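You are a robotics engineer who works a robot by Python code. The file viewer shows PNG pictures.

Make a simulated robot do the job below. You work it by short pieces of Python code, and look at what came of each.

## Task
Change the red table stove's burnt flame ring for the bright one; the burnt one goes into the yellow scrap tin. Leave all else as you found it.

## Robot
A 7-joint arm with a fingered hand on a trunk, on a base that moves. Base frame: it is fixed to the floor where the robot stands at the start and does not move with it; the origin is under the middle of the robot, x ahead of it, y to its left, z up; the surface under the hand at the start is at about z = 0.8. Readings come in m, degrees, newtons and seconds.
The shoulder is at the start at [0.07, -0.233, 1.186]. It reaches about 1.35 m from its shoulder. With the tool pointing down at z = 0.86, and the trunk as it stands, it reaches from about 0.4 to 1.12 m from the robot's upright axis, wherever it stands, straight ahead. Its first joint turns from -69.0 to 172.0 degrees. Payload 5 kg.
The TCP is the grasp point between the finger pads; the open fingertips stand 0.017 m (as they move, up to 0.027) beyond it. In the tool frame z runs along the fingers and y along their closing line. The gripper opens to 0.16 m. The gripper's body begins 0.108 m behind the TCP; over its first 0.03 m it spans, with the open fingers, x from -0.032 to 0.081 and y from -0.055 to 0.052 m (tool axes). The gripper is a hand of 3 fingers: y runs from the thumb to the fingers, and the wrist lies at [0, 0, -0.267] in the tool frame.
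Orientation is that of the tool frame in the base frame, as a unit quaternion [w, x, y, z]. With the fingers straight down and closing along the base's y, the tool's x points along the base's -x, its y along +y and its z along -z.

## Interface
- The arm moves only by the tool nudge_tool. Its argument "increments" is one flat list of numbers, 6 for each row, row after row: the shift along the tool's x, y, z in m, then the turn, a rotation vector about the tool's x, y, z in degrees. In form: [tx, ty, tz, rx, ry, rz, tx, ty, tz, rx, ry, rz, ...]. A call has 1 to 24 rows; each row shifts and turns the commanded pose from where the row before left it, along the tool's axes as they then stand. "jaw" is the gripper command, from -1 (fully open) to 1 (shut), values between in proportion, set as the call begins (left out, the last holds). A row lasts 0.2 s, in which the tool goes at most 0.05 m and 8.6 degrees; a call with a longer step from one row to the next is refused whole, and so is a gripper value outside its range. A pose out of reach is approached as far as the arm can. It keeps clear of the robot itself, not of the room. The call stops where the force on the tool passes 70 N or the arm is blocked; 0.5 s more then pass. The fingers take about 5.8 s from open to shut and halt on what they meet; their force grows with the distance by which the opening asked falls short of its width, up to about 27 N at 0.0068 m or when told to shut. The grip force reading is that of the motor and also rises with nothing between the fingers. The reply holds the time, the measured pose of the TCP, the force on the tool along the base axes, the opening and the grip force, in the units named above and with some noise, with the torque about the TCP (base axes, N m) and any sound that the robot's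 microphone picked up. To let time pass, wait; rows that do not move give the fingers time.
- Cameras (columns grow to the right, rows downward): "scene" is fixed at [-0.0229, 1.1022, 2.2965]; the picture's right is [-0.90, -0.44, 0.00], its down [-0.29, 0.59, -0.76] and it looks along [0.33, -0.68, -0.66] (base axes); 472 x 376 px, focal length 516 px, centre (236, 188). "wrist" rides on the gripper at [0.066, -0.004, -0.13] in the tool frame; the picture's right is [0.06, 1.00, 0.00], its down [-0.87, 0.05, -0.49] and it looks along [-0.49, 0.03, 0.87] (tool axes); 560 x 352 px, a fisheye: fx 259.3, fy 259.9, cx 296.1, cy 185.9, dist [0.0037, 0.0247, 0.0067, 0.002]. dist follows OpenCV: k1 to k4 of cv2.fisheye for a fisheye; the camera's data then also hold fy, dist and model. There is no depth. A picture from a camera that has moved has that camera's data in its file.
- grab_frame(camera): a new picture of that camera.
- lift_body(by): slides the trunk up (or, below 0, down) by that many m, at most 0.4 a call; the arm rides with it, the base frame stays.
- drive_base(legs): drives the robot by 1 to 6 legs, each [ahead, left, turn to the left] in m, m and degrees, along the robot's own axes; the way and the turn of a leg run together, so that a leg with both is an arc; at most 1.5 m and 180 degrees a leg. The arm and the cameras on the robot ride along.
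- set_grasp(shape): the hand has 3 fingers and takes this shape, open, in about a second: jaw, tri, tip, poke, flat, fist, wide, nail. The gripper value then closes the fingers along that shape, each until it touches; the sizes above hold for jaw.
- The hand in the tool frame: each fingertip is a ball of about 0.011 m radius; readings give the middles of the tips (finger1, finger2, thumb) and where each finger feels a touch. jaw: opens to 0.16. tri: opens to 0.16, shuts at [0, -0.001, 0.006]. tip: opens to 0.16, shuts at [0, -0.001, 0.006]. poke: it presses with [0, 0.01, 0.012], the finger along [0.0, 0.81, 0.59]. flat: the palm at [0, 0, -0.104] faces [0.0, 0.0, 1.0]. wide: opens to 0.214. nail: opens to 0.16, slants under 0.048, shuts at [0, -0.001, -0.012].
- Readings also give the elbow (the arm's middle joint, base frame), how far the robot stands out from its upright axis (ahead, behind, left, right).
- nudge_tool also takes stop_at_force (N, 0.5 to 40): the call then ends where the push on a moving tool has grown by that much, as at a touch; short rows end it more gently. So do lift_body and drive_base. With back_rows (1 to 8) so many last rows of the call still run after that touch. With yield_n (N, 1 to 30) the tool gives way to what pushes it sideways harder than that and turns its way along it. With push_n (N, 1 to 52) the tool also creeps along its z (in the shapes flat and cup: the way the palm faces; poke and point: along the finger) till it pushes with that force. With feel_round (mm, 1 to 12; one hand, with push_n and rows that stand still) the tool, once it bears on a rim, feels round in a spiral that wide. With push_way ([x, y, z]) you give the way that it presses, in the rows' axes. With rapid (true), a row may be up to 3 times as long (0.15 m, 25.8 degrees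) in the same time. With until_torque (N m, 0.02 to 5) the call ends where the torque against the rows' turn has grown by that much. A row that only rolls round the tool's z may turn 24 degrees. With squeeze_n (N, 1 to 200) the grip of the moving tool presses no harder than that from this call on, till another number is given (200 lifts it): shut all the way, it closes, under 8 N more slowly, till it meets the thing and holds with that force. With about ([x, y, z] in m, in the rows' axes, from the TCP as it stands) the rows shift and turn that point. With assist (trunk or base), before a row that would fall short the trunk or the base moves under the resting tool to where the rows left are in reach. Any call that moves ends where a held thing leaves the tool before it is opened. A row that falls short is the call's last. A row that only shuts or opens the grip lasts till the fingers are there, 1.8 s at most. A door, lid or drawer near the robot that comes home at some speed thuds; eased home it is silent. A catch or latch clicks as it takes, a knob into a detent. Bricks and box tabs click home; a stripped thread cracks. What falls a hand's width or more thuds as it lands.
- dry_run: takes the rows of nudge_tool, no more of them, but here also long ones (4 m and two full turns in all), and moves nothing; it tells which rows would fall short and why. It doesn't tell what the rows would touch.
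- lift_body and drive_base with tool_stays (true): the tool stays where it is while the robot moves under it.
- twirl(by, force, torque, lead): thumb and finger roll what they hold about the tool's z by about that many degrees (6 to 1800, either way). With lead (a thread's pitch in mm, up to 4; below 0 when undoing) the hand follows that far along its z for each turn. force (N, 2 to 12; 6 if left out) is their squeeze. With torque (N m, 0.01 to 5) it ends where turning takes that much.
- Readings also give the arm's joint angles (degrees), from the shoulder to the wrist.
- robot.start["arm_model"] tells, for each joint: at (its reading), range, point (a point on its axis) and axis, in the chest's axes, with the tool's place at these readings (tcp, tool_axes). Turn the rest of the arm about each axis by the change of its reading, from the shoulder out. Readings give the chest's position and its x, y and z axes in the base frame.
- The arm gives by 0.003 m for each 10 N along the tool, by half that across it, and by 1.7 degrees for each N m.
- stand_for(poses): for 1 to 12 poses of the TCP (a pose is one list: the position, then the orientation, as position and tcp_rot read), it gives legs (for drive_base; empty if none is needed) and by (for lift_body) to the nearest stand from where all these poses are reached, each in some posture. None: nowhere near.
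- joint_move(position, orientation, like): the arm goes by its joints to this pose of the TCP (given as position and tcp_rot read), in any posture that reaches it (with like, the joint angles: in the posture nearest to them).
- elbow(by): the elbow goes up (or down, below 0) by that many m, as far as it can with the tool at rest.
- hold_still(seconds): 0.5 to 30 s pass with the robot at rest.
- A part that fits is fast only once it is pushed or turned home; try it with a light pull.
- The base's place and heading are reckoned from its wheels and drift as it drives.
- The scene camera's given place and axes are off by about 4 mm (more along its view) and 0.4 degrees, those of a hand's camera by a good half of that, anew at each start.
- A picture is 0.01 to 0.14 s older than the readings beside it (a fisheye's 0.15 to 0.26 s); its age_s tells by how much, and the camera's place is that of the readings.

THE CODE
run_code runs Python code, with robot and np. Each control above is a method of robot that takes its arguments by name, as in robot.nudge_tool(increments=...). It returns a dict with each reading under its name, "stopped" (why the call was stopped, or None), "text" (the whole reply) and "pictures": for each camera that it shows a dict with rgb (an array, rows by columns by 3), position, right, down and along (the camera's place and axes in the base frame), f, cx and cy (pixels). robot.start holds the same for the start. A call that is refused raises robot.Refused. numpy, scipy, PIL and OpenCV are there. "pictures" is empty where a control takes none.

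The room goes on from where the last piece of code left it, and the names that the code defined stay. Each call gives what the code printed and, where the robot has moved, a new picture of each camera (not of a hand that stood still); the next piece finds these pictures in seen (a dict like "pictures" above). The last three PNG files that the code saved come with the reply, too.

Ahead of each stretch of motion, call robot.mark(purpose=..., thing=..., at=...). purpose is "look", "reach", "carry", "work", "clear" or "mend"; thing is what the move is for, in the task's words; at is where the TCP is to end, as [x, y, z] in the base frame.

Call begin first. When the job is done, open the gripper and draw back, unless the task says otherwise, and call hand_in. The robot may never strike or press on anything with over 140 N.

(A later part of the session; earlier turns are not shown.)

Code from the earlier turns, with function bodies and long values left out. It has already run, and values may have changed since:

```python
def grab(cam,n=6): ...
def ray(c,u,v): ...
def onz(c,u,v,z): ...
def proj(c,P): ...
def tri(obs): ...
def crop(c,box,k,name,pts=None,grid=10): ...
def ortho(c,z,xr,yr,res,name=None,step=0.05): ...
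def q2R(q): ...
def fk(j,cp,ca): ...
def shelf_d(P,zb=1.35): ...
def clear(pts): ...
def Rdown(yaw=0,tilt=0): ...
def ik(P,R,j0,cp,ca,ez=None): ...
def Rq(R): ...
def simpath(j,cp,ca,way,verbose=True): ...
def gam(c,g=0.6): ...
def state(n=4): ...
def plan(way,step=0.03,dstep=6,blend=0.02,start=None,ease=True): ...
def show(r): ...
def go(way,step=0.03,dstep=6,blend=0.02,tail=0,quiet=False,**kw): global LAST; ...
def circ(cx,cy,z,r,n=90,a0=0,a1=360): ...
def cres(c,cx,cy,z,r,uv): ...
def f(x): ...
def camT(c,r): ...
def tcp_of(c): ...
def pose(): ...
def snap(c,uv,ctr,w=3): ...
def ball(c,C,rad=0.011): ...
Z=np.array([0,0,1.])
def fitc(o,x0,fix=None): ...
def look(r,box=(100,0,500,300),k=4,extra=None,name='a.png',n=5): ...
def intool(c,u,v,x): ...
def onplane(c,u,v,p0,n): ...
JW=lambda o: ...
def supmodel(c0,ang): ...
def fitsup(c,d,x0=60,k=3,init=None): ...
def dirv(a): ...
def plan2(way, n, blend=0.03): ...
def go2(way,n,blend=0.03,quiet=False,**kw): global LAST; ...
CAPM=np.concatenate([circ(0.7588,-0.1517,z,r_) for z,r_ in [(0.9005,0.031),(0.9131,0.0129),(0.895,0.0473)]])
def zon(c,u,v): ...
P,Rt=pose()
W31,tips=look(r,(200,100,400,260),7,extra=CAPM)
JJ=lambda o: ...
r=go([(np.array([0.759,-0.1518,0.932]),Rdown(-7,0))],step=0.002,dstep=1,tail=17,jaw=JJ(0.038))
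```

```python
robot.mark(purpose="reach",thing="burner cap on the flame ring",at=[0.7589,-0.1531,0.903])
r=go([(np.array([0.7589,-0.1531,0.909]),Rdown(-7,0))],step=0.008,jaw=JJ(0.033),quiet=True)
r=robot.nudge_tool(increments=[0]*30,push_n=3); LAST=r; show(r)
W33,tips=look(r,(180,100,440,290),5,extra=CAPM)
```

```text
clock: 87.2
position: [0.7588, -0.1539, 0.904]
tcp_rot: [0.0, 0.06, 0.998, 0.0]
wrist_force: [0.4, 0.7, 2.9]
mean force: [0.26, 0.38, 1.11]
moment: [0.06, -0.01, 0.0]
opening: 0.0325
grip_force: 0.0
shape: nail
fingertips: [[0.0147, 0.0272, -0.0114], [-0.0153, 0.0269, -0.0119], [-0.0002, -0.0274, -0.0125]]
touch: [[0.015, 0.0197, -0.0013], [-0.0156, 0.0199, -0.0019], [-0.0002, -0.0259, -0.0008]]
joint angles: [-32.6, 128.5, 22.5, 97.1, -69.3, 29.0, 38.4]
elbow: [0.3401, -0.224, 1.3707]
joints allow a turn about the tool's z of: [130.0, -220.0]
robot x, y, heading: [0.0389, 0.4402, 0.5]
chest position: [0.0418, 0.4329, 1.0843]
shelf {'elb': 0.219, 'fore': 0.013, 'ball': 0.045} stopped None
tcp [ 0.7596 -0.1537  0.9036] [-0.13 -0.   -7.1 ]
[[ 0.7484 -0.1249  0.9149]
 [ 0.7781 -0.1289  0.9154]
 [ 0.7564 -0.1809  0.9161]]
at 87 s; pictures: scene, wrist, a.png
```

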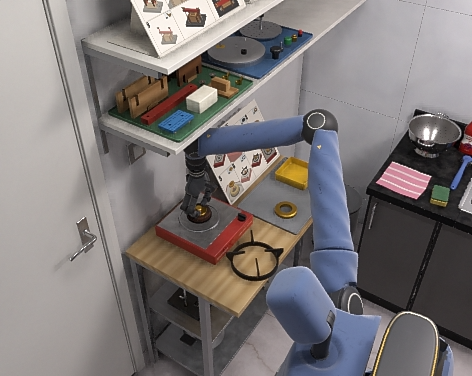

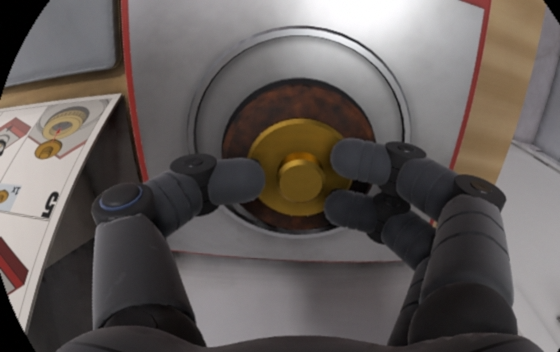

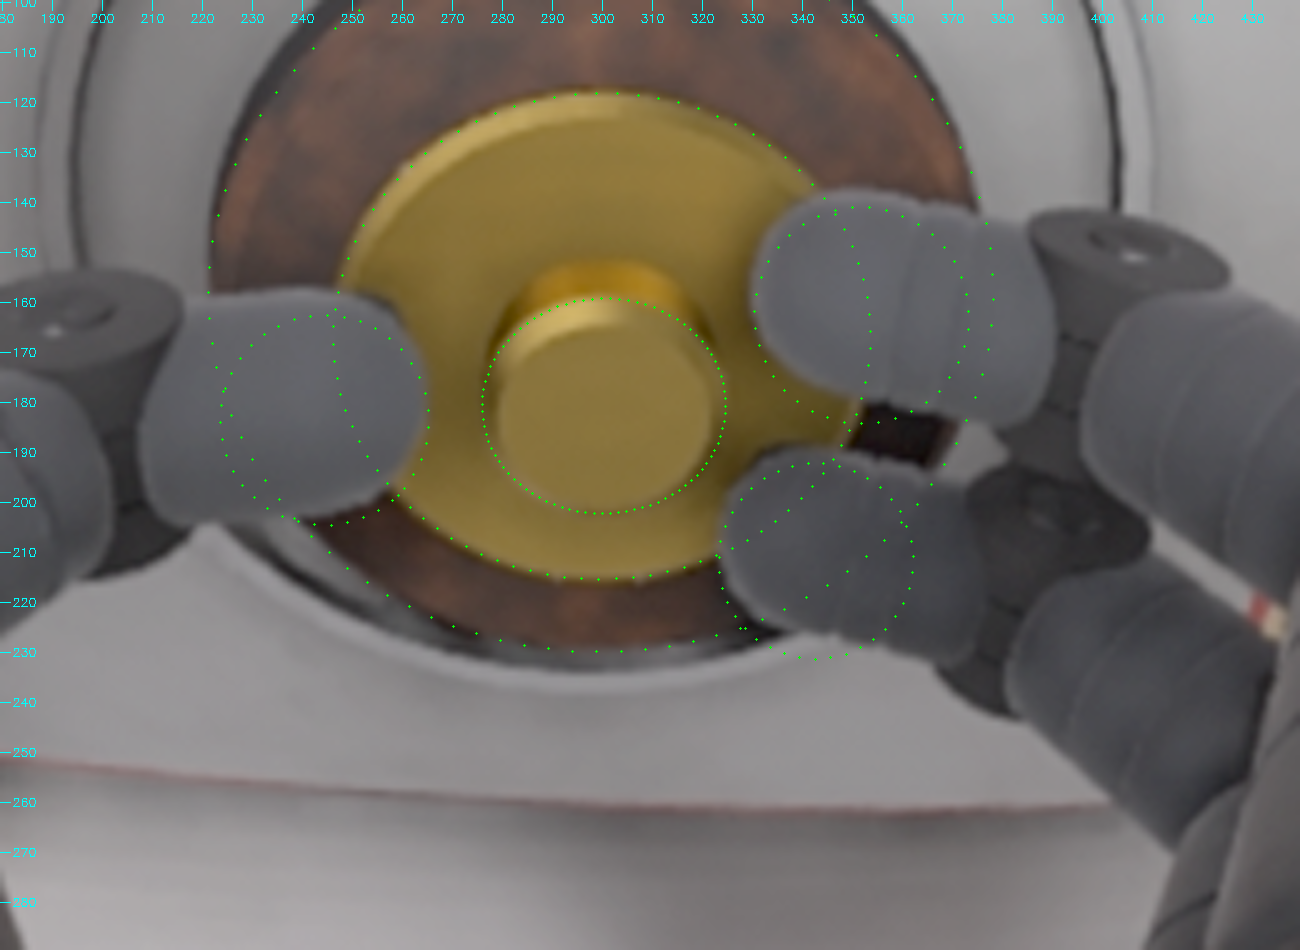

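```python
r=robot.nudge_tool(increments=[0]*30,push_n=3,jaw=1,squeeze_n=10); LAST=r; show(r)
W34,tips=look(r,(180,100,440,290),5,extra=CAPM); CP,CRt=tcp_of(W34)
```

```text
clock: 89.4
position: [0.7594, -0.1529, 0.9029]
tcp_rot: [-0.001, 0.061, 0.998, 0.0]
wrist_force: [-0.6, 1.4, 2.4]
mean force: [0.04, 1.32, 2.61]
moment: [0.05, 0.0, 0.02]
opening: 0.0162
grip_force: 10.3
shape: nail
fingertips: [[0.0148, 0.0164, -0.012], [-0.015, 0.0179, -0.012], [-0.0003, -0.0208, -0.0141]]
touch: [[0.0098, 0.0124, -0.0036], [-0.0099, 0.014, -0.0041], [-0.0008, -0.0118, -0.0111]]
joint angles: [-32.7, 128.5, 22.6, 97.1, -69.3, 29.1, 38.5]
elbow: [0.3401, -0.224, 1.3707]
joints allow a turn about the tool's z of: [130.0, -220.0]
robot x, y, heading: [0.0389, 0.4402, 0.5]
chest position: [0.0419, 0.4328, 1.0843]
shelf {'elb': 0.219, 'fore': 0.013, 'ball': 0.045} stopped None
tcp [ 0.7598 -0.1519  0.9038] [ 0.13 -0.08 -6.97]
[[ 0.747  -0.1339  0.9158]
 [ 0.7768 -0.136   0.9158]
 [ 0.7575 -0.1726  0.9178]]
at 89 s; pictures: scene, wrist, a.png
```

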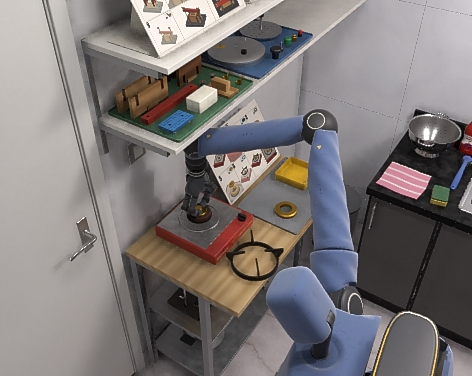

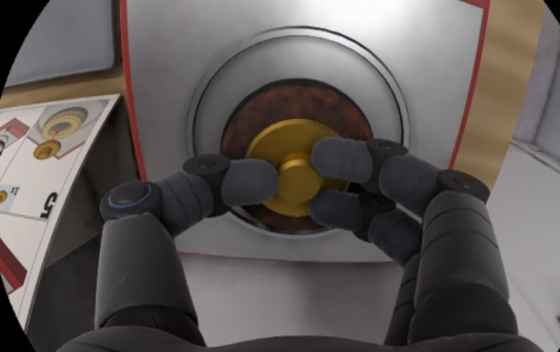

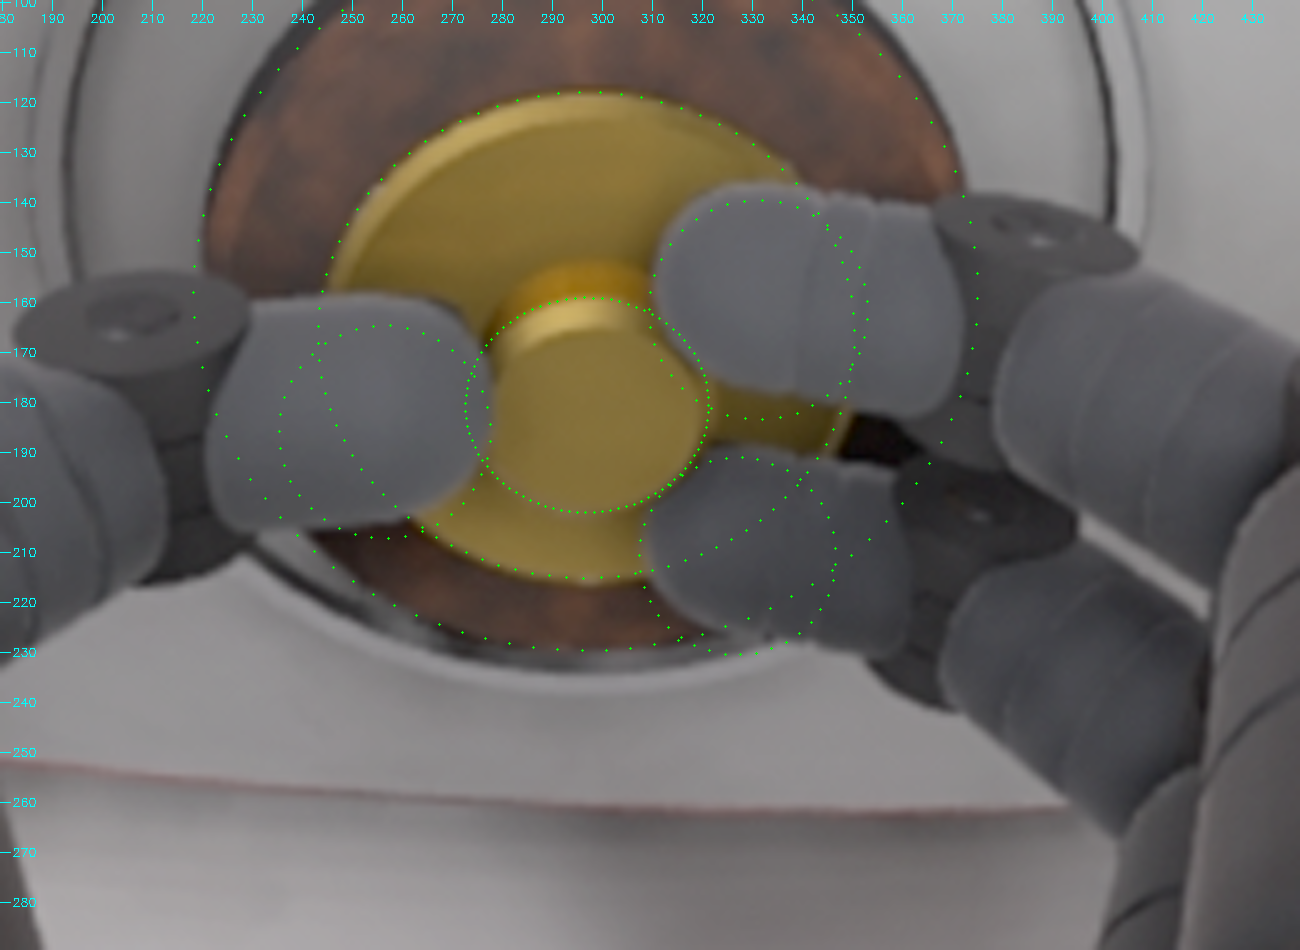

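```python
CPK=np.array([0.605,-0.405,0])
robot.mark(purpose="carry",thing="burner cap",at=[0.605,-0.405,0.826])
r=robot.nudge_tool(increments=[0,0,-0.003,0,0,0]*3+[0]*18); LAST=r; show(r)
W35,tips=look(r,(180,100,440,290),5,extra=CAPM)
```

```text
clock: 90.7
position: [0.7594, -0.1535, 0.9106]
tcp_rot: [-0.001, 0.061, 0.998, -0.001]
wrist_force: [0.2, 0.5, -1.3]
mean force: [0.31, 0.19, -1.6]
moment: [0.0, 0.02, -0.06]
opening: 0.0155
grip_force: 8.0
shape: nail
fingertips: [[0.0148, 0.0164, -0.012], [-0.015, 0.0179, -0.012], [-0.0007, -0.0208, -0.0133]]
touch: [[0.0088, 0.0098, -0.0047], [-0.0091, 0.0114, -0.0055], [-0.0003, -0.012, -0.0102]]
joint angles: [-32.1, 128.8, 22.5, 96.9, -69.8, 29.5, 38.2]
elbow: [0.336, -0.2214, 1.3746]
joints allow a turn about the tool's z of: [130.0, -220.0]
robot x, y, heading: [0.0389, 0.4402, 0.5]
chest position: [0.0423, 0.4325, 1.0843]
shelf {'elb': 0.22, 'fore': 0.008, 'ball': 0.038} stopped None
tcp [ 0.7588 -0.1544  0.9101] [-0.16  0.18 -6.97]
[[ 0.7462 -0.1363  0.9221]
 [ 0.7759 -0.1384  0.922 ]
 [ 0.757  -0.1751  0.9234]]
at 91 s; pictures: scene, wrist, a.png
```

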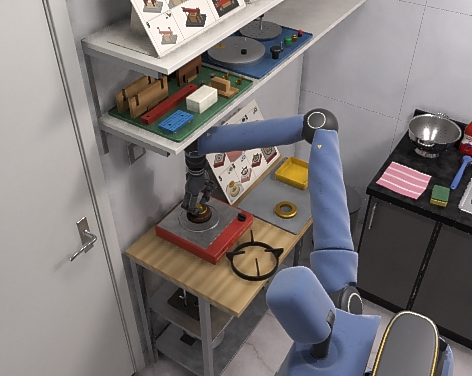

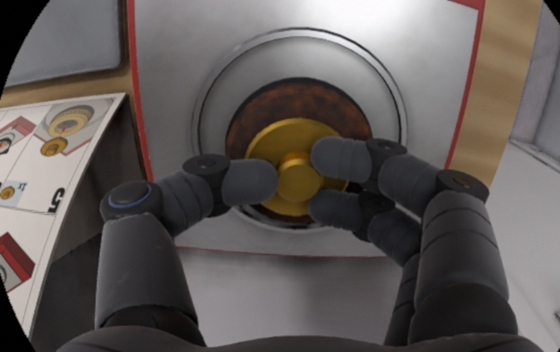

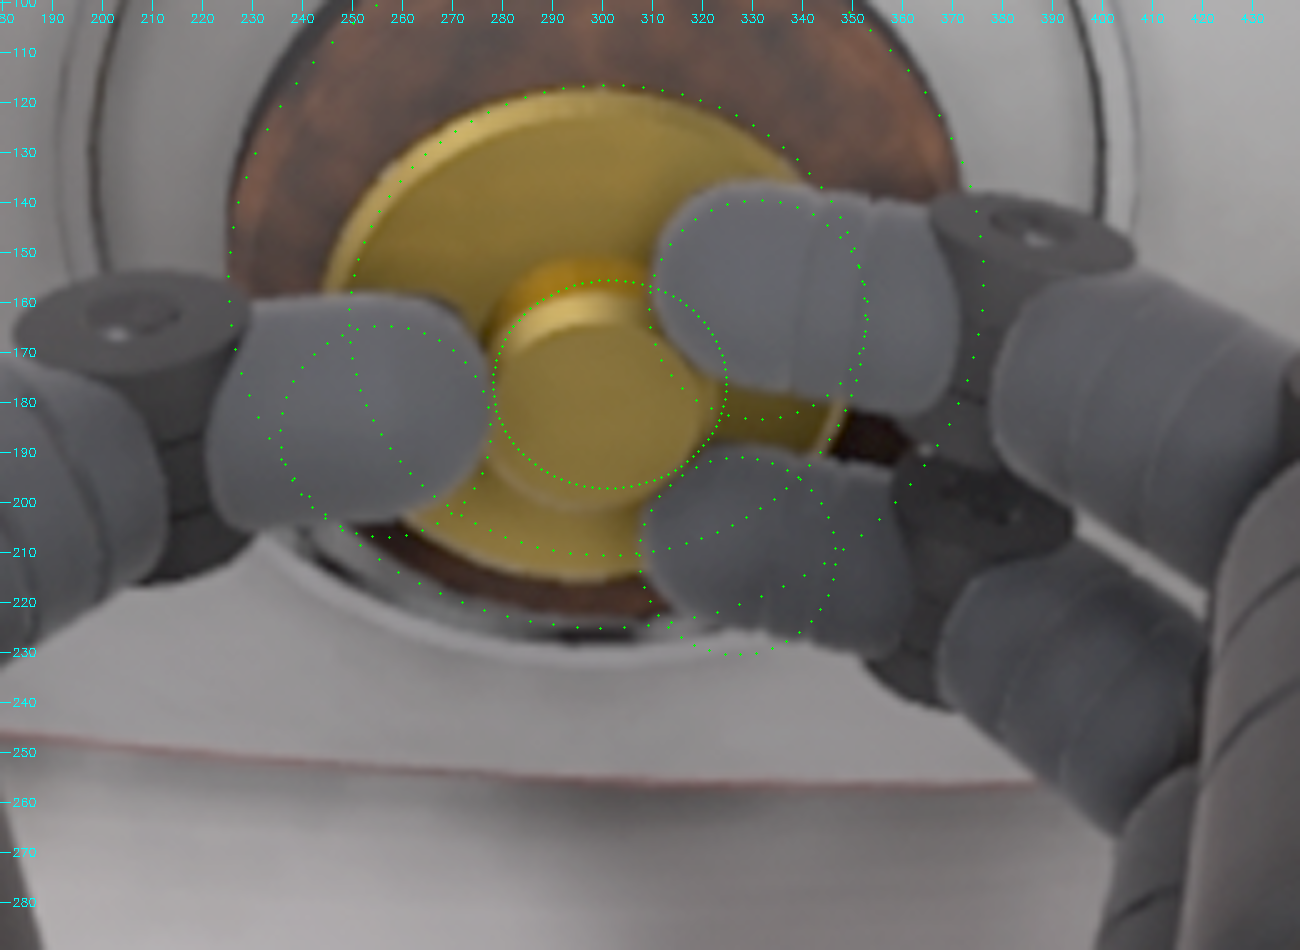

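```python
P,Rt=pose()
r=go([(np.array([0.7588,-0.1535,0.922]),Rdown(-7,0)),(np.array([0.756,-0.1525,0.936]),Rdown(-7,5))],step=0.008,dstep=2.5,blend=0.004)
W36,tips=look(r,(180,60,440,290),5,extra=CAPM)
crop(gam(grab('scene',8)),(170,180,230,235),18,'b.png')
```

```text
clock: 92.4
position: [0.7571, -0.1513, 0.9374]
tcp_rot: [0.048, 0.062, 0.997, -0.002]
wrist_force: [-0.5, 0.1, -1.5]
moment: [-0.02, -0.01, 0.0]
opening: 0.015
grip_force: 10.1
shape: nail
fingertips: [[0.0148, 0.0164, -0.012], [-0.015, 0.0179, -0.012], [-0.0007, -0.0208, -0.0133]]
touch: [[0.009, 0.0109, -0.0047], [-0.0089, 0.0114, -0.0047], [-0.001, -0.0127, -0.0096]]
joint angles: [-27.1, 126.1, 22.5, 100.6, -69.2, 25.5, 40.1]
elbow: [0.3029, -0.2383, 1.3794]
joints allow a turn about the tool's z of: [130.0, -220.0]
robot x, y, heading: [0.0389, 0.4402, 0.5]
chest position: [0.0419, 0.4323, 1.0843]
shelf {'elb': 0.254, 'fore': -0.003, 'ball': 0.012} stopped None
tcp [ 0.7569 -0.1518  0.9375] [-0.3  -5.44 -7.02]
[[ 0.7431 -0.1336  0.9481]
 [ 0.7728 -0.1358  0.9509]
 [ 0.7538 -0.1724  0.9508]]
at 92 s; pictures: scene, wrist, a.png, b.png
```

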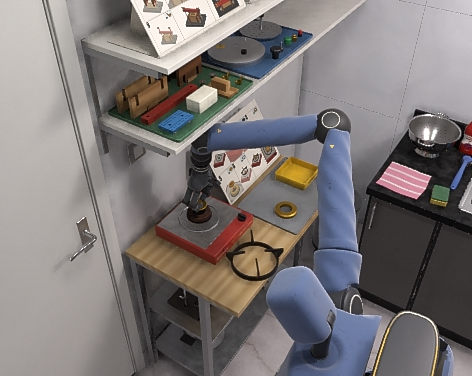

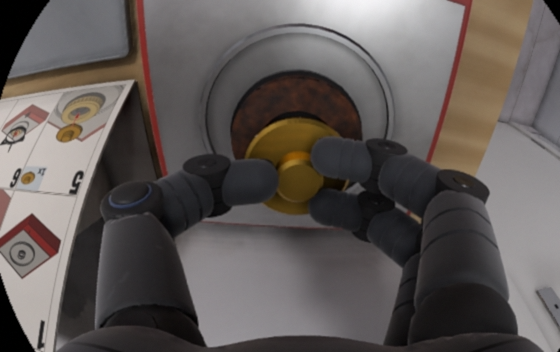

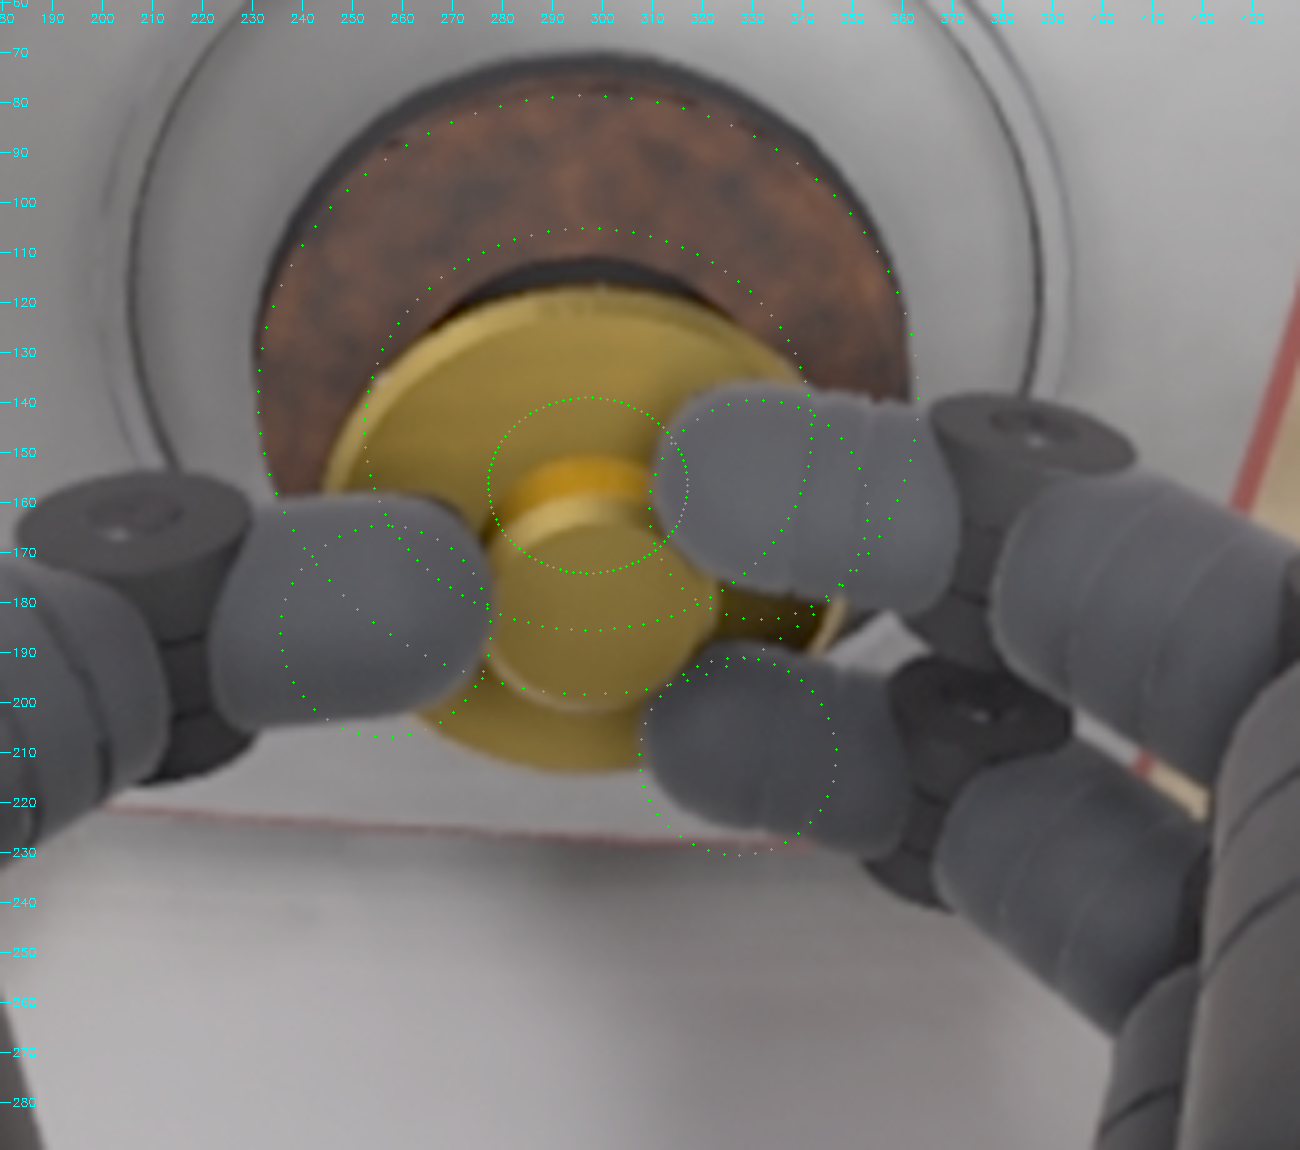

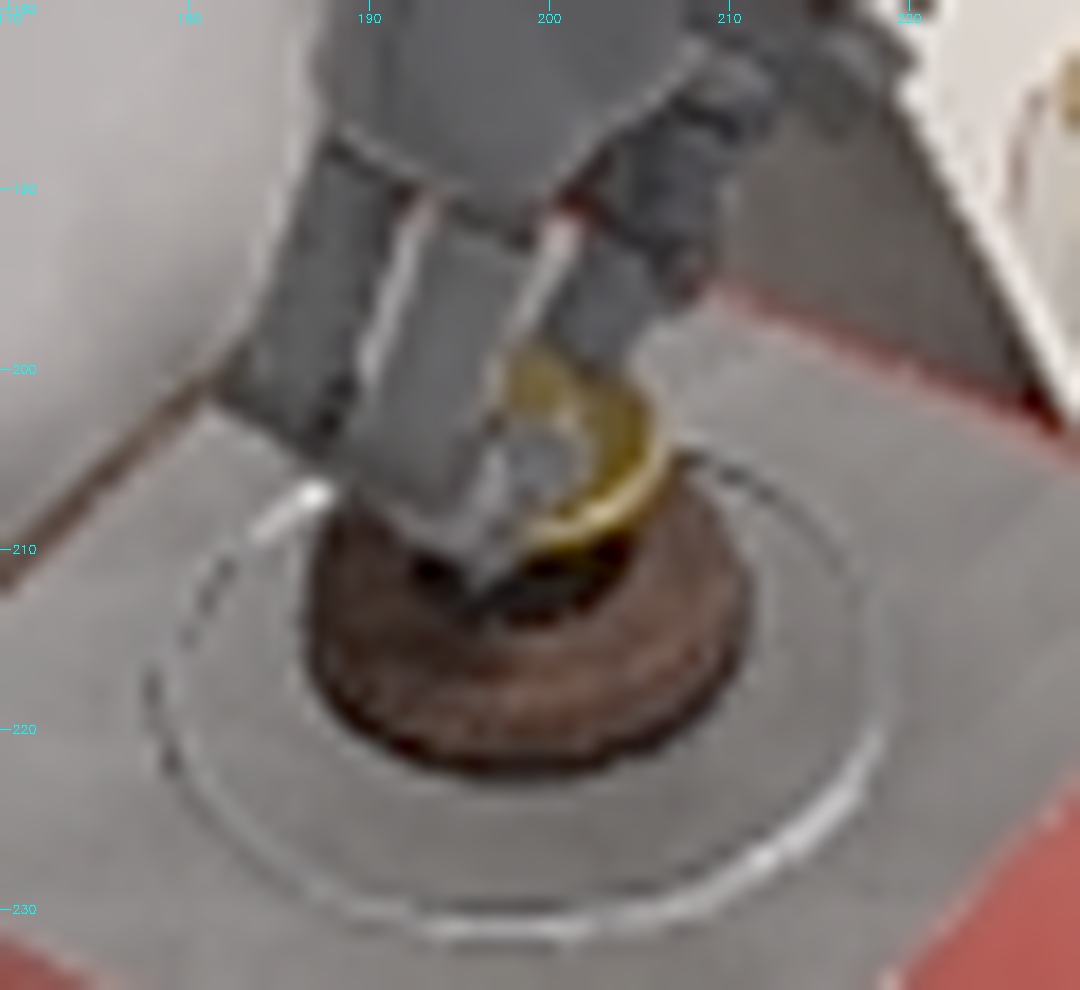

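```python
CPK=np.array([0.680,-0.062,0])
robot.mark(purpose="carry",thing="burner cap",at=[0.680,-0.062,0.885])
r=go2([(CPK+Z*0.936,Rdown(-7,3)),(CPK+Z*0.899,Rdown(-7,0))],9,blend=0.025)
W37,tips=look(r,(80,100,400,320),4)
```

```text
clock: 94.4
position: [0.6793, -0.0606, 0.8991]
tcp_rot: [-0.004, 0.062, 0.998, 0.001]
wrist_force: [0.5, -0.9, -0.7]
moment: [-0.03, -0.01, 0.02]
opening: 0.015
grip_force: 9.7
shape: nail
fingertips: [[0.0148, 0.0164, -0.012], [-0.015, 0.0179, -0.012], [-0.0007, -0.0208, -0.0133]]
touch: [[0.0093, 0.01, -0.005], [-0.0091, 0.0111, -0.0034], [-0.0007, -0.0129, -0.0102]]
joint angles: [-25.8, 127.6, 21.7, 114.3, -67.1, 26.3, 52.8]
elbow: [0.2985, -0.2309, 1.3876]
joints allow a turn about the tool's z of: [120.0, -230.0]
robot x, y, heading: [0.0388, 0.4402, 0.5]
chest position: [0.0423, 0.4326, 1.0858]
shelf {'elb': 0.256, 'fore': 0.037, 'ball': 0.047} stopped None
tcp [ 0.6801 -0.0617  0.8997] [ 0.06  0.32 -7.09]
[[ 0.6675 -0.0436  0.9118]
 [ 0.6973 -0.0458  0.9116]
 [ 0.6783 -0.0824  0.913 ]]
at 94 s; pictures: scene, wrist, a.png
```

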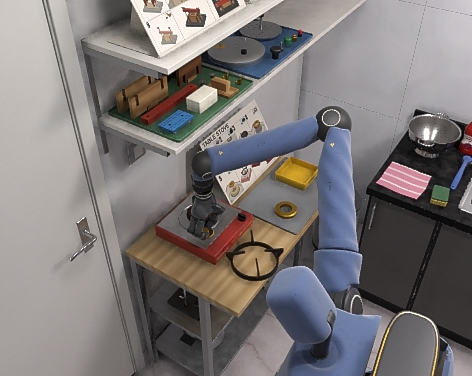

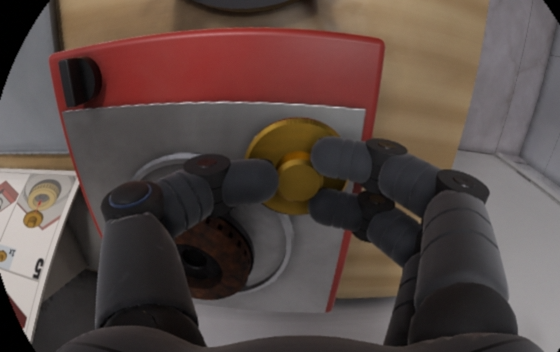

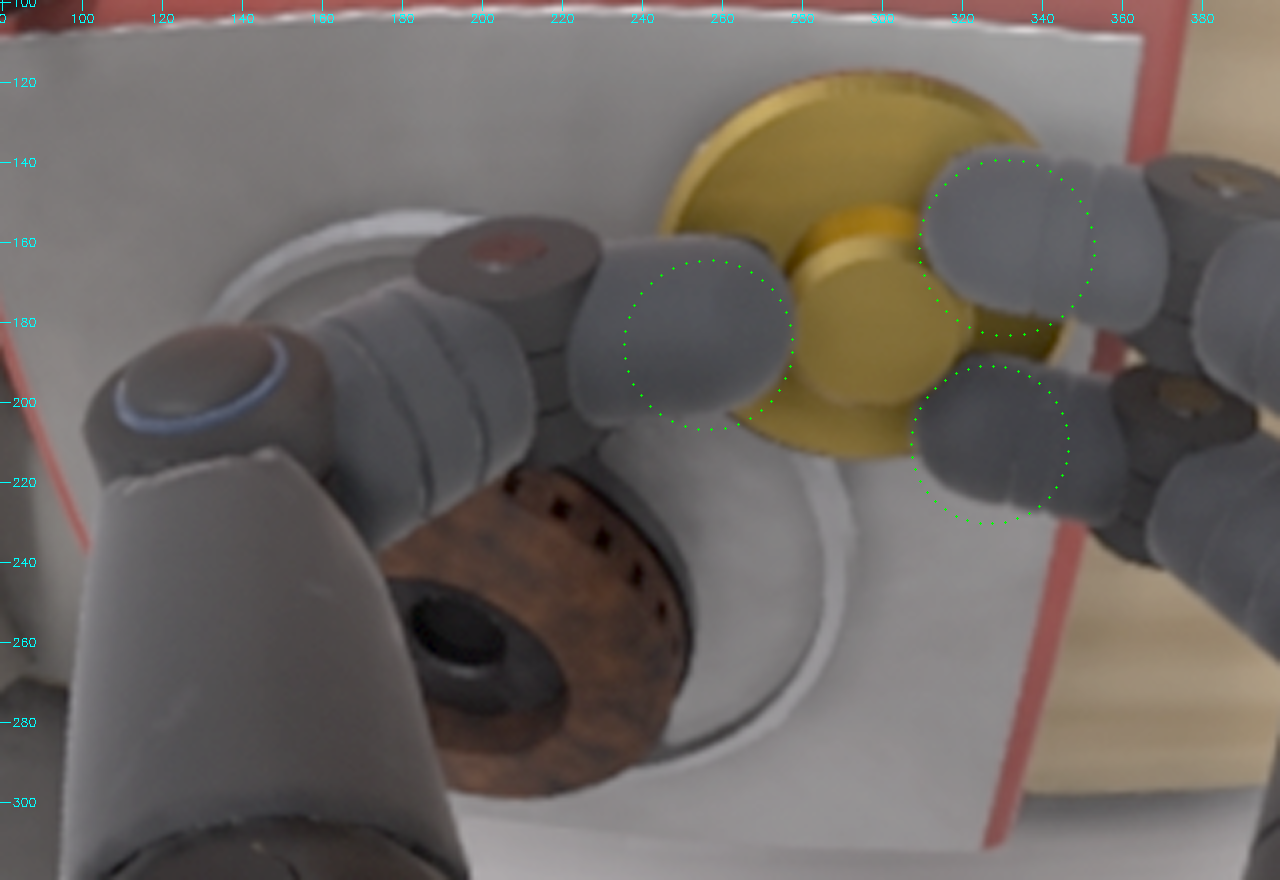

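```python
r=robot.nudge_tool(increments=[0,0,0.002,0,0,0]*13,stop_at_force=3); LAST=r; show(r)
W38,tips=look(r,(180,100,440,290),5); CP2,CR2=tcp_of(W38)
```

```text
clock: 97.1
position: [0.6801, -0.0621, 0.8811]
tcp_rot: [-0.004, 0.062, 0.998, 0.002]
wrist_force: [0.0, -0.2, -0.3]
moment: [0.02, 0.01, 0.04]
opening: 0.0151
grip_force: 9.9
shape: nail
fingertips: [[0.0148, 0.0164, -0.012], [-0.015, 0.0179, -0.012], [-0.0007, -0.0208, -0.0133]]
touch: [[0.0085, 0.0098, -0.0047], [-0.009, 0.0119, -0.0041], [-0.0007, -0.0132, -0.0104]]
joint angles: [-27.1, 127.1, 21.4, 114.6, -65.9, 24.8, 53.2]
elbow: [0.3052, -0.2323, 1.3828]
joints allow a turn about the tool's z of: [120.0, -230.0]
robot x, y, heading: [0.0389, 0.4402, 0.5]
chest position: [0.0422, 0.4326, 1.0858]
stopped in row 11: the force on the tool changed by as much as was asked; the commanded pose now lies on the row's line, as far along as the tool got
shelf {'elb': 0.251, 'fore': 0.051, 'ball': 0.064} stopped stopped in row 11: the force on the tool changed by as much as was asked; the commanded pose now lies on the row's line, as far along as the tool got
tcp [ 0.6798 -0.0624  0.8813] [ 0.15  0.35 -7.15]
[[ 0.6672 -0.0443  0.8934]
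 [ 0.697  -0.0466  0.8932]
 [ 0.678  -0.0832  0.8945]]
at 97 s; pictures: scene, wrist, a.png
```

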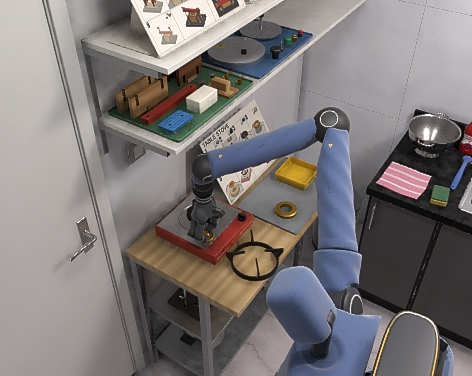

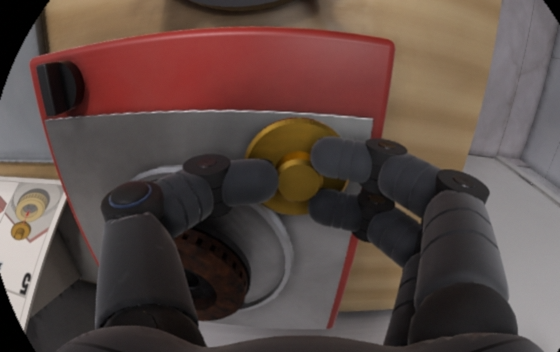

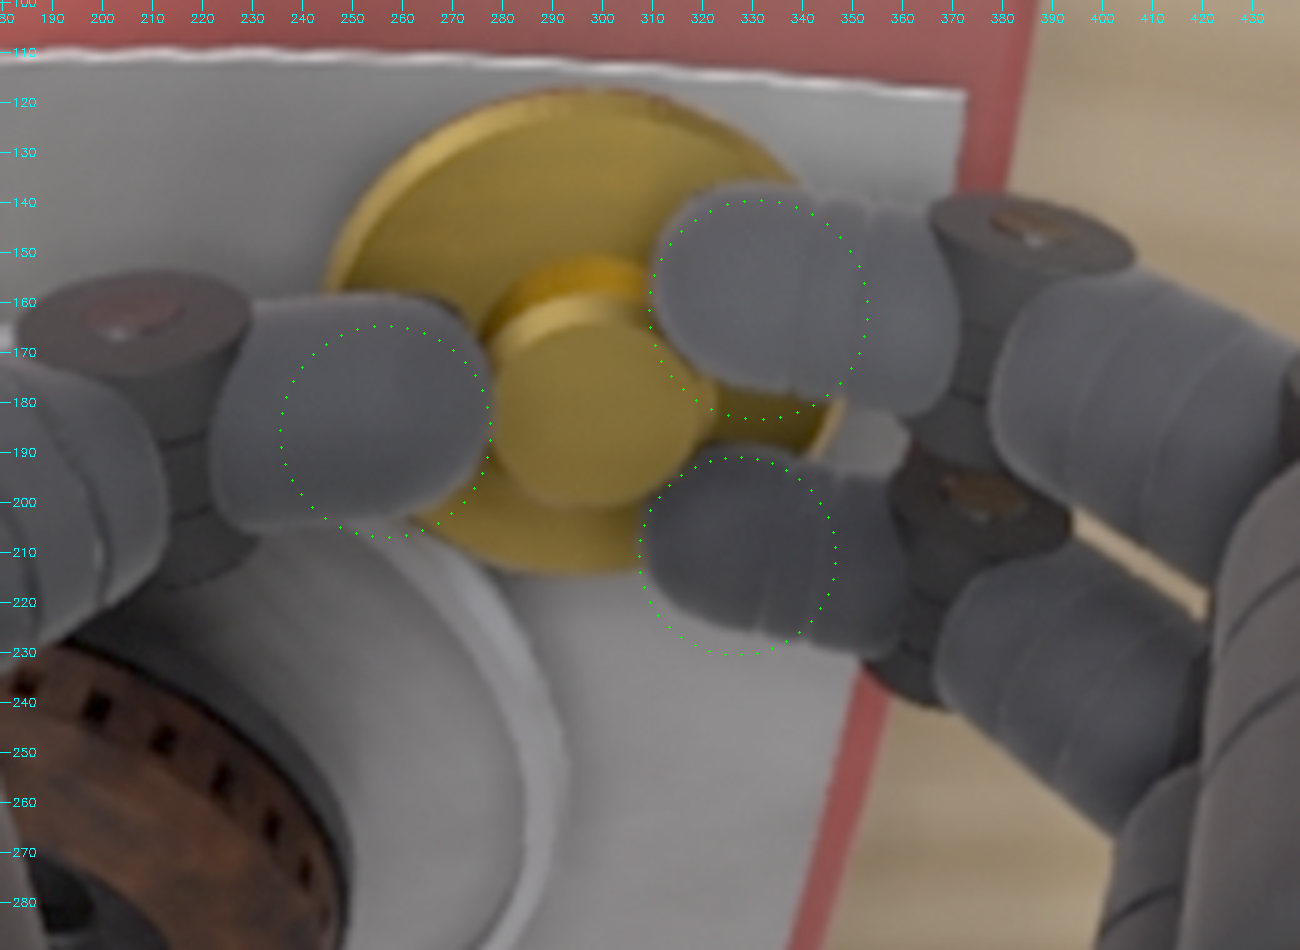

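```python
robot.mark(purpose="clear",thing="burner cap",at=[0.680,-0.062,0.905])
r=robot.nudge_tool(increments=[0]*6,jaw=JJ(0.034)); print(r['stopped'],r['opening'],r.get('touch'))
r=robot.nudge_tool(increments=[0,0,-0.004,0,0,0,0,0,-0.01,0,0,0,0,0,-0.01,0,0,0]); LAST=r; print(r['stopped'],r['position'])
W39=grab('wrist',5); crop(gam(W39),(180,80,440,270),5,'b.png')
robot.mark(purpose="reach",thing="burnt flame ring",at=[0.7592,-0.1525,0.894])
r=go2([(np.array([0.695,-0.08,0.924]),Rdown(-7,2)),(np.array([0.7592,-0.1525,0.924]),Rdown(-7,0))],13,blend=0.015,jaw=JJ(0.114))
W40,tips=look(r,(140,40,480,280),4,extra=CAPM)
```

```text
None 0.0327 None
None [0.6808, -0.0618, 0.9049]
clock: 102.5
position: [0.7586, -0.1517, 0.9265]
tcp_rot: [0.003, 0.061, 0.998, -0.002]
wrist_force: [-0.3, -0.8, -0.9]
moment: [0.01, -0.02, -0.05]
opening: 0.1125
grip_force: 0.0
shape: nail
fingertips: [[0.0155, 0.0671, 0.007], [-0.0149, 0.0667, 0.0064], [0.0007, -0.0685, 0.0059]]
joint angles: [-29.4, 131.3, 18.4, 97.6, -66.7, 31.7, 39.3]
elbow: [0.3317, -0.2051, 1.3994]
joints allow a turn about the tool's z of: [130.0, -220.0]
robot x, y, heading: [0.0389, 0.4402, 0.5]
chest position: [0.0427, 0.4325, 1.0858]
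shelf {'elb': 0.227, 'fore': -0.007, 'ball': 0.025} stopped None
tcp [ 0.7575 -0.152   0.9268] [-0.2 -0.3 -7. ]
[[ 0.7503 -0.0835  0.9195]
 [ 0.7804 -0.0876  0.9203]
 [ 0.7485 -0.2199  0.9211]]
at 103 s; pictures: scene, wrist, b.png, a.png
```

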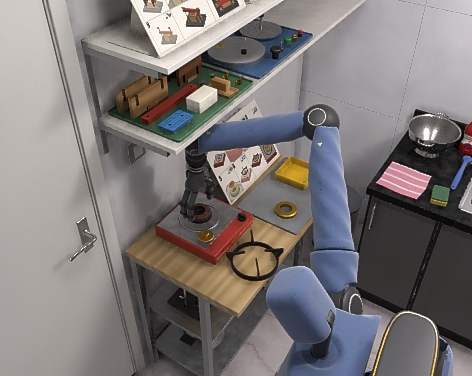

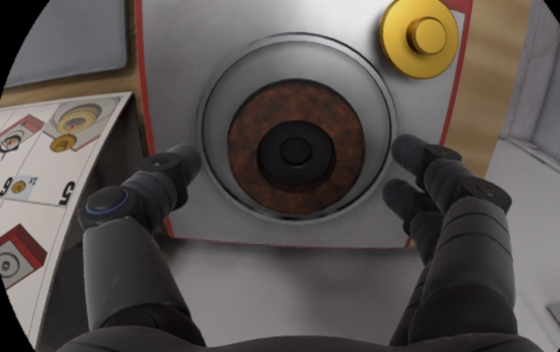

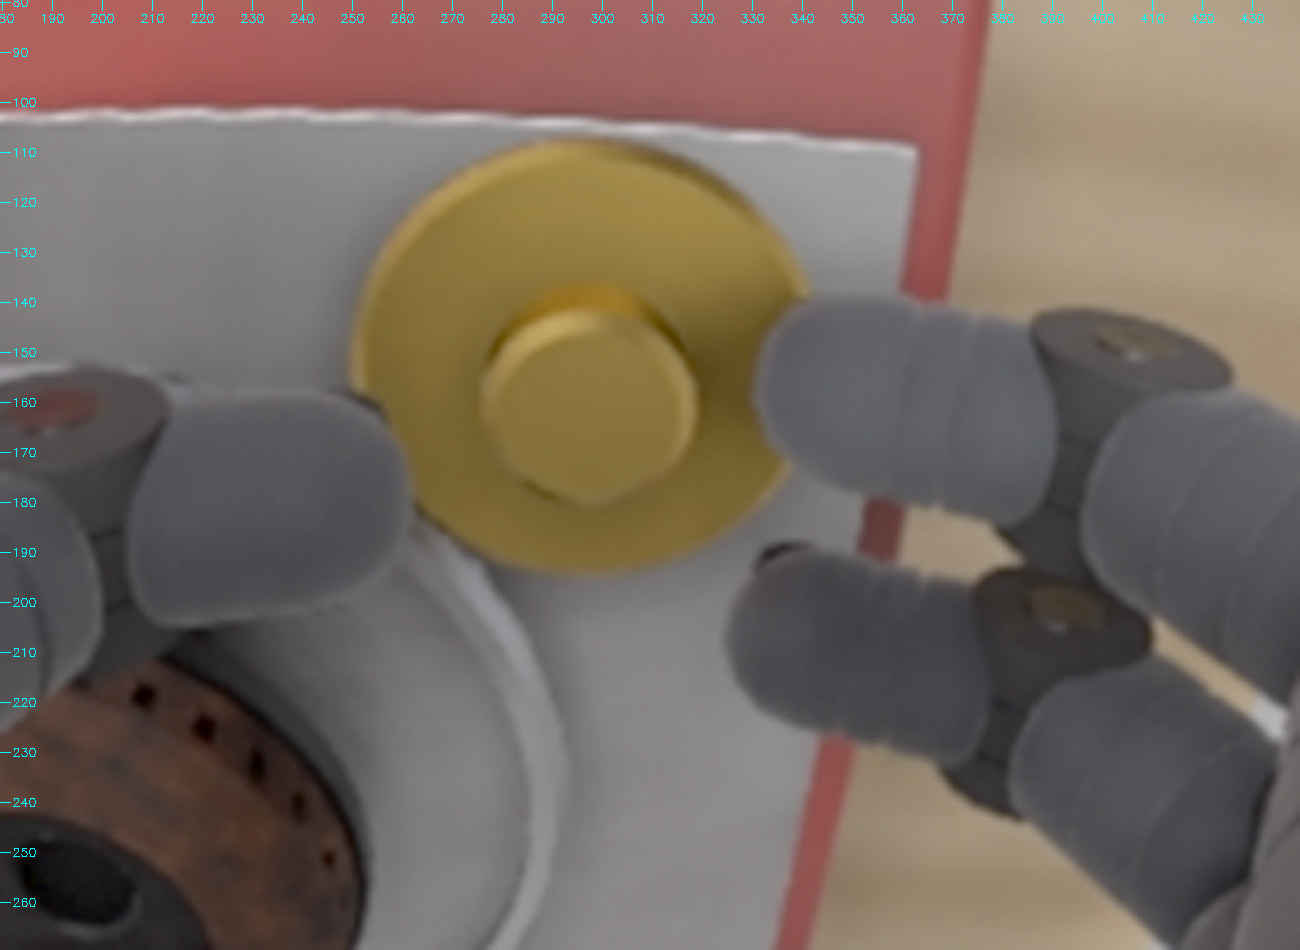

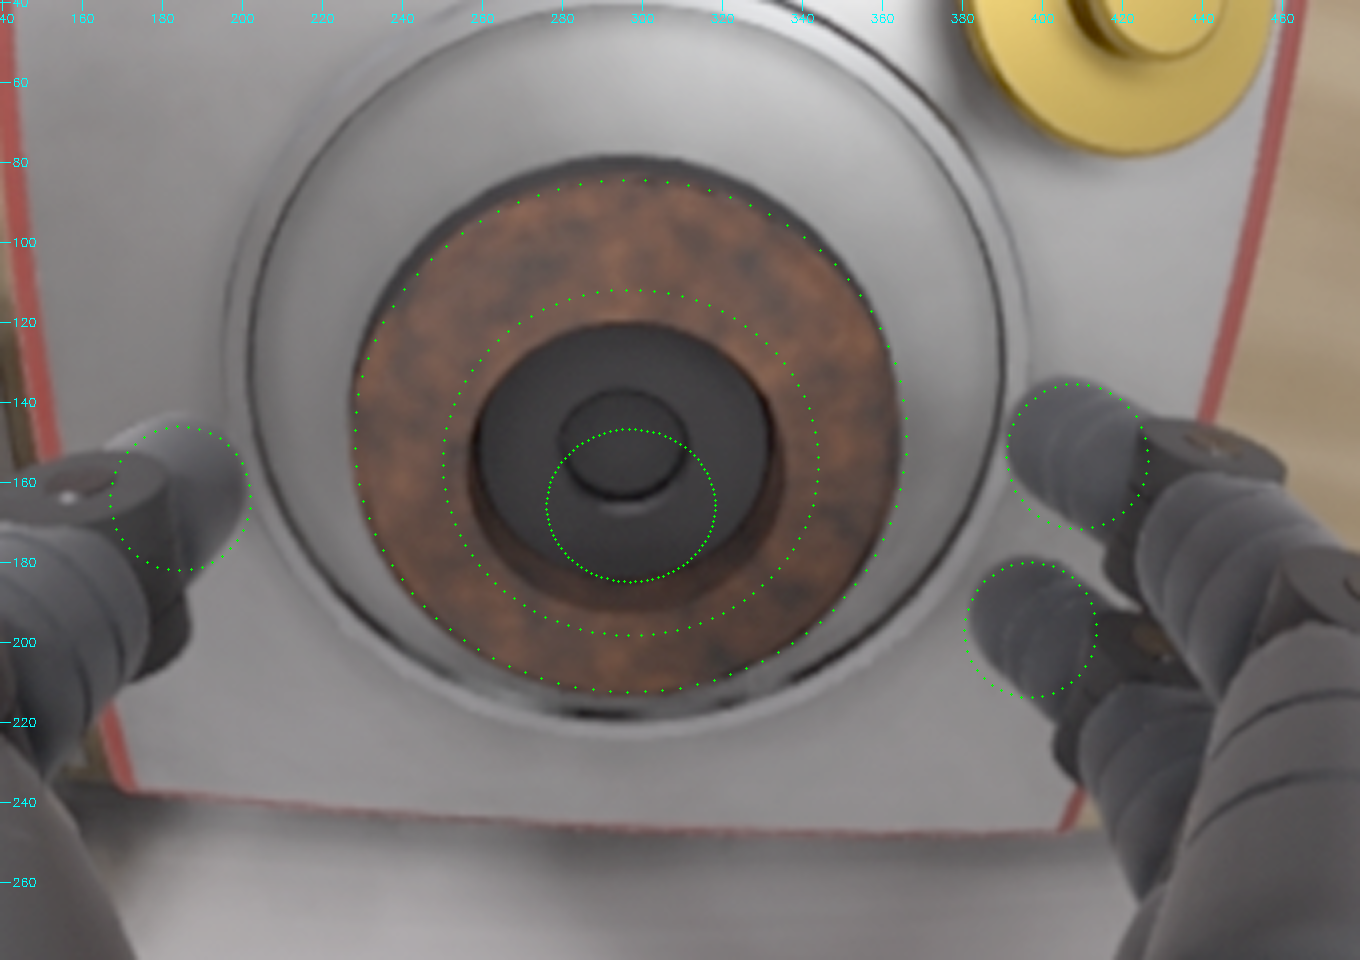

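```python
r=go([(np.array([0.7592,-0.1530,0.8975]),Rdown(-7,0))],step=0.01,quiet=True,jaw=JJ(0.106))
r=robot.nudge_tool(increments=[0]*12,jaw=1,squeeze_n=24); LAST=r; show(r)
W41,tips=look(r,(140,40,480,280),4,extra=CAPM,name='b.png'); RP,RRt=tcp_of(W41); r41=r
robot.mark(purpose="carry",thing="burnt flame ring",at=[0.525,-0.635,0.822])
r=robot.nudge_tool(increments=[0,0,-0.003,0,0,0]+[0,0,-0.006,0,0,0]*3+[0]*12); LAST=r; show(r)
W42,tips=look(r,(140,40,480,280),4)
```

```text
clock: 105.4
position: [0.76, -0.1529, 0.897]
tcp_rot: [0.001, 0.062, 0.998, 0.002]
wrist_force: [0.1, 1.4, 2.1]
mean force: [0.28, 0.57, 0.73]
moment: [0.04, 0.01, -0.01]
opening: 0.0885
grip_force: 4.8
shape: nail
fingertips: [[0.0152, 0.0538, 0.0065], [-0.0155, 0.0542, 0.0069], [0.0001, -0.0567, 0.0043]]
touch: [[0.0137, 0.047, 0.0115], [-0.0147, 0.0473, 0.0106], [-0.0009, -0.0481, 0.0096]]
joint angles: [-31.5, 130.4, 18.5, 97.8, -64.9, 30.4, 40.1]
elbow: [0.3399, -0.2125, 1.3861]
joints allow a turn about the tool's z of: [130.0, -220.0]
robot x, y, heading: [0.0389, 0.4402, 0.5]
chest position: [0.0425, 0.4328, 1.0858]
shelf {'elb': 0.218, 'fore': 0.013, 'ball': 0.051} stopped None
tcp [ 0.7593 -0.1529  0.8967] [ 0.18  0.09 -7.06]
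[[ 0.7508 -0.0976  0.8904]
 [ 0.7813 -0.101   0.8899]
 [ 0.7522 -0.2091  0.8922]]
clock: 107.1
position: [0.7597, -0.1526, 0.9178]
tcp_rot: [0.0, 0.062, 0.998, 0.002]
wrist_force: [0.4, 0.3, -3.2]
mean force: [-0.07, -0.22, -2.45]
moment: [0.0, 0.02, -0.04]
opening: 0.0851
grip_force: 16.0
shape: nail
fingertips: [[0.0151, 0.0527, 0.0051], [-0.0149, 0.0522, 0.0059], [0.0005, -0.0545, 0.0046]]
touch: [[0.0136, 0.0452, 0.0052], [-0.0149, 0.0448, 0.0065], [-0.0014, -0.0475, 0.0037]]
joint angles: [-30.2, 131.2, 18.3, 97.2, -66.0, 31.9, 39.4]
elbow: [0.3345, -0.2077, 1.3952]
joints allow a turn about the tool's z of: [130.0, -220.0]
robot x, y, heading: [0.0389, 0.4402, 0.5]
chest position: [0.0428, 0.4324, 1.0858]
shelf {'elb': 0.223, 'fore': -0.001, 'ball': 0.033} stopped None
tcp [ 0.7598 -0.1535  0.9173] [ 0.12  0.03 -7.07]
[[ 0.7513 -0.0994  0.9124]
 [ 0.781  -0.1036  0.9115]
 [ 0.7526 -0.2075  0.9126]]
at 107 s; pictures: scene, wrist, b.png, a.png
```

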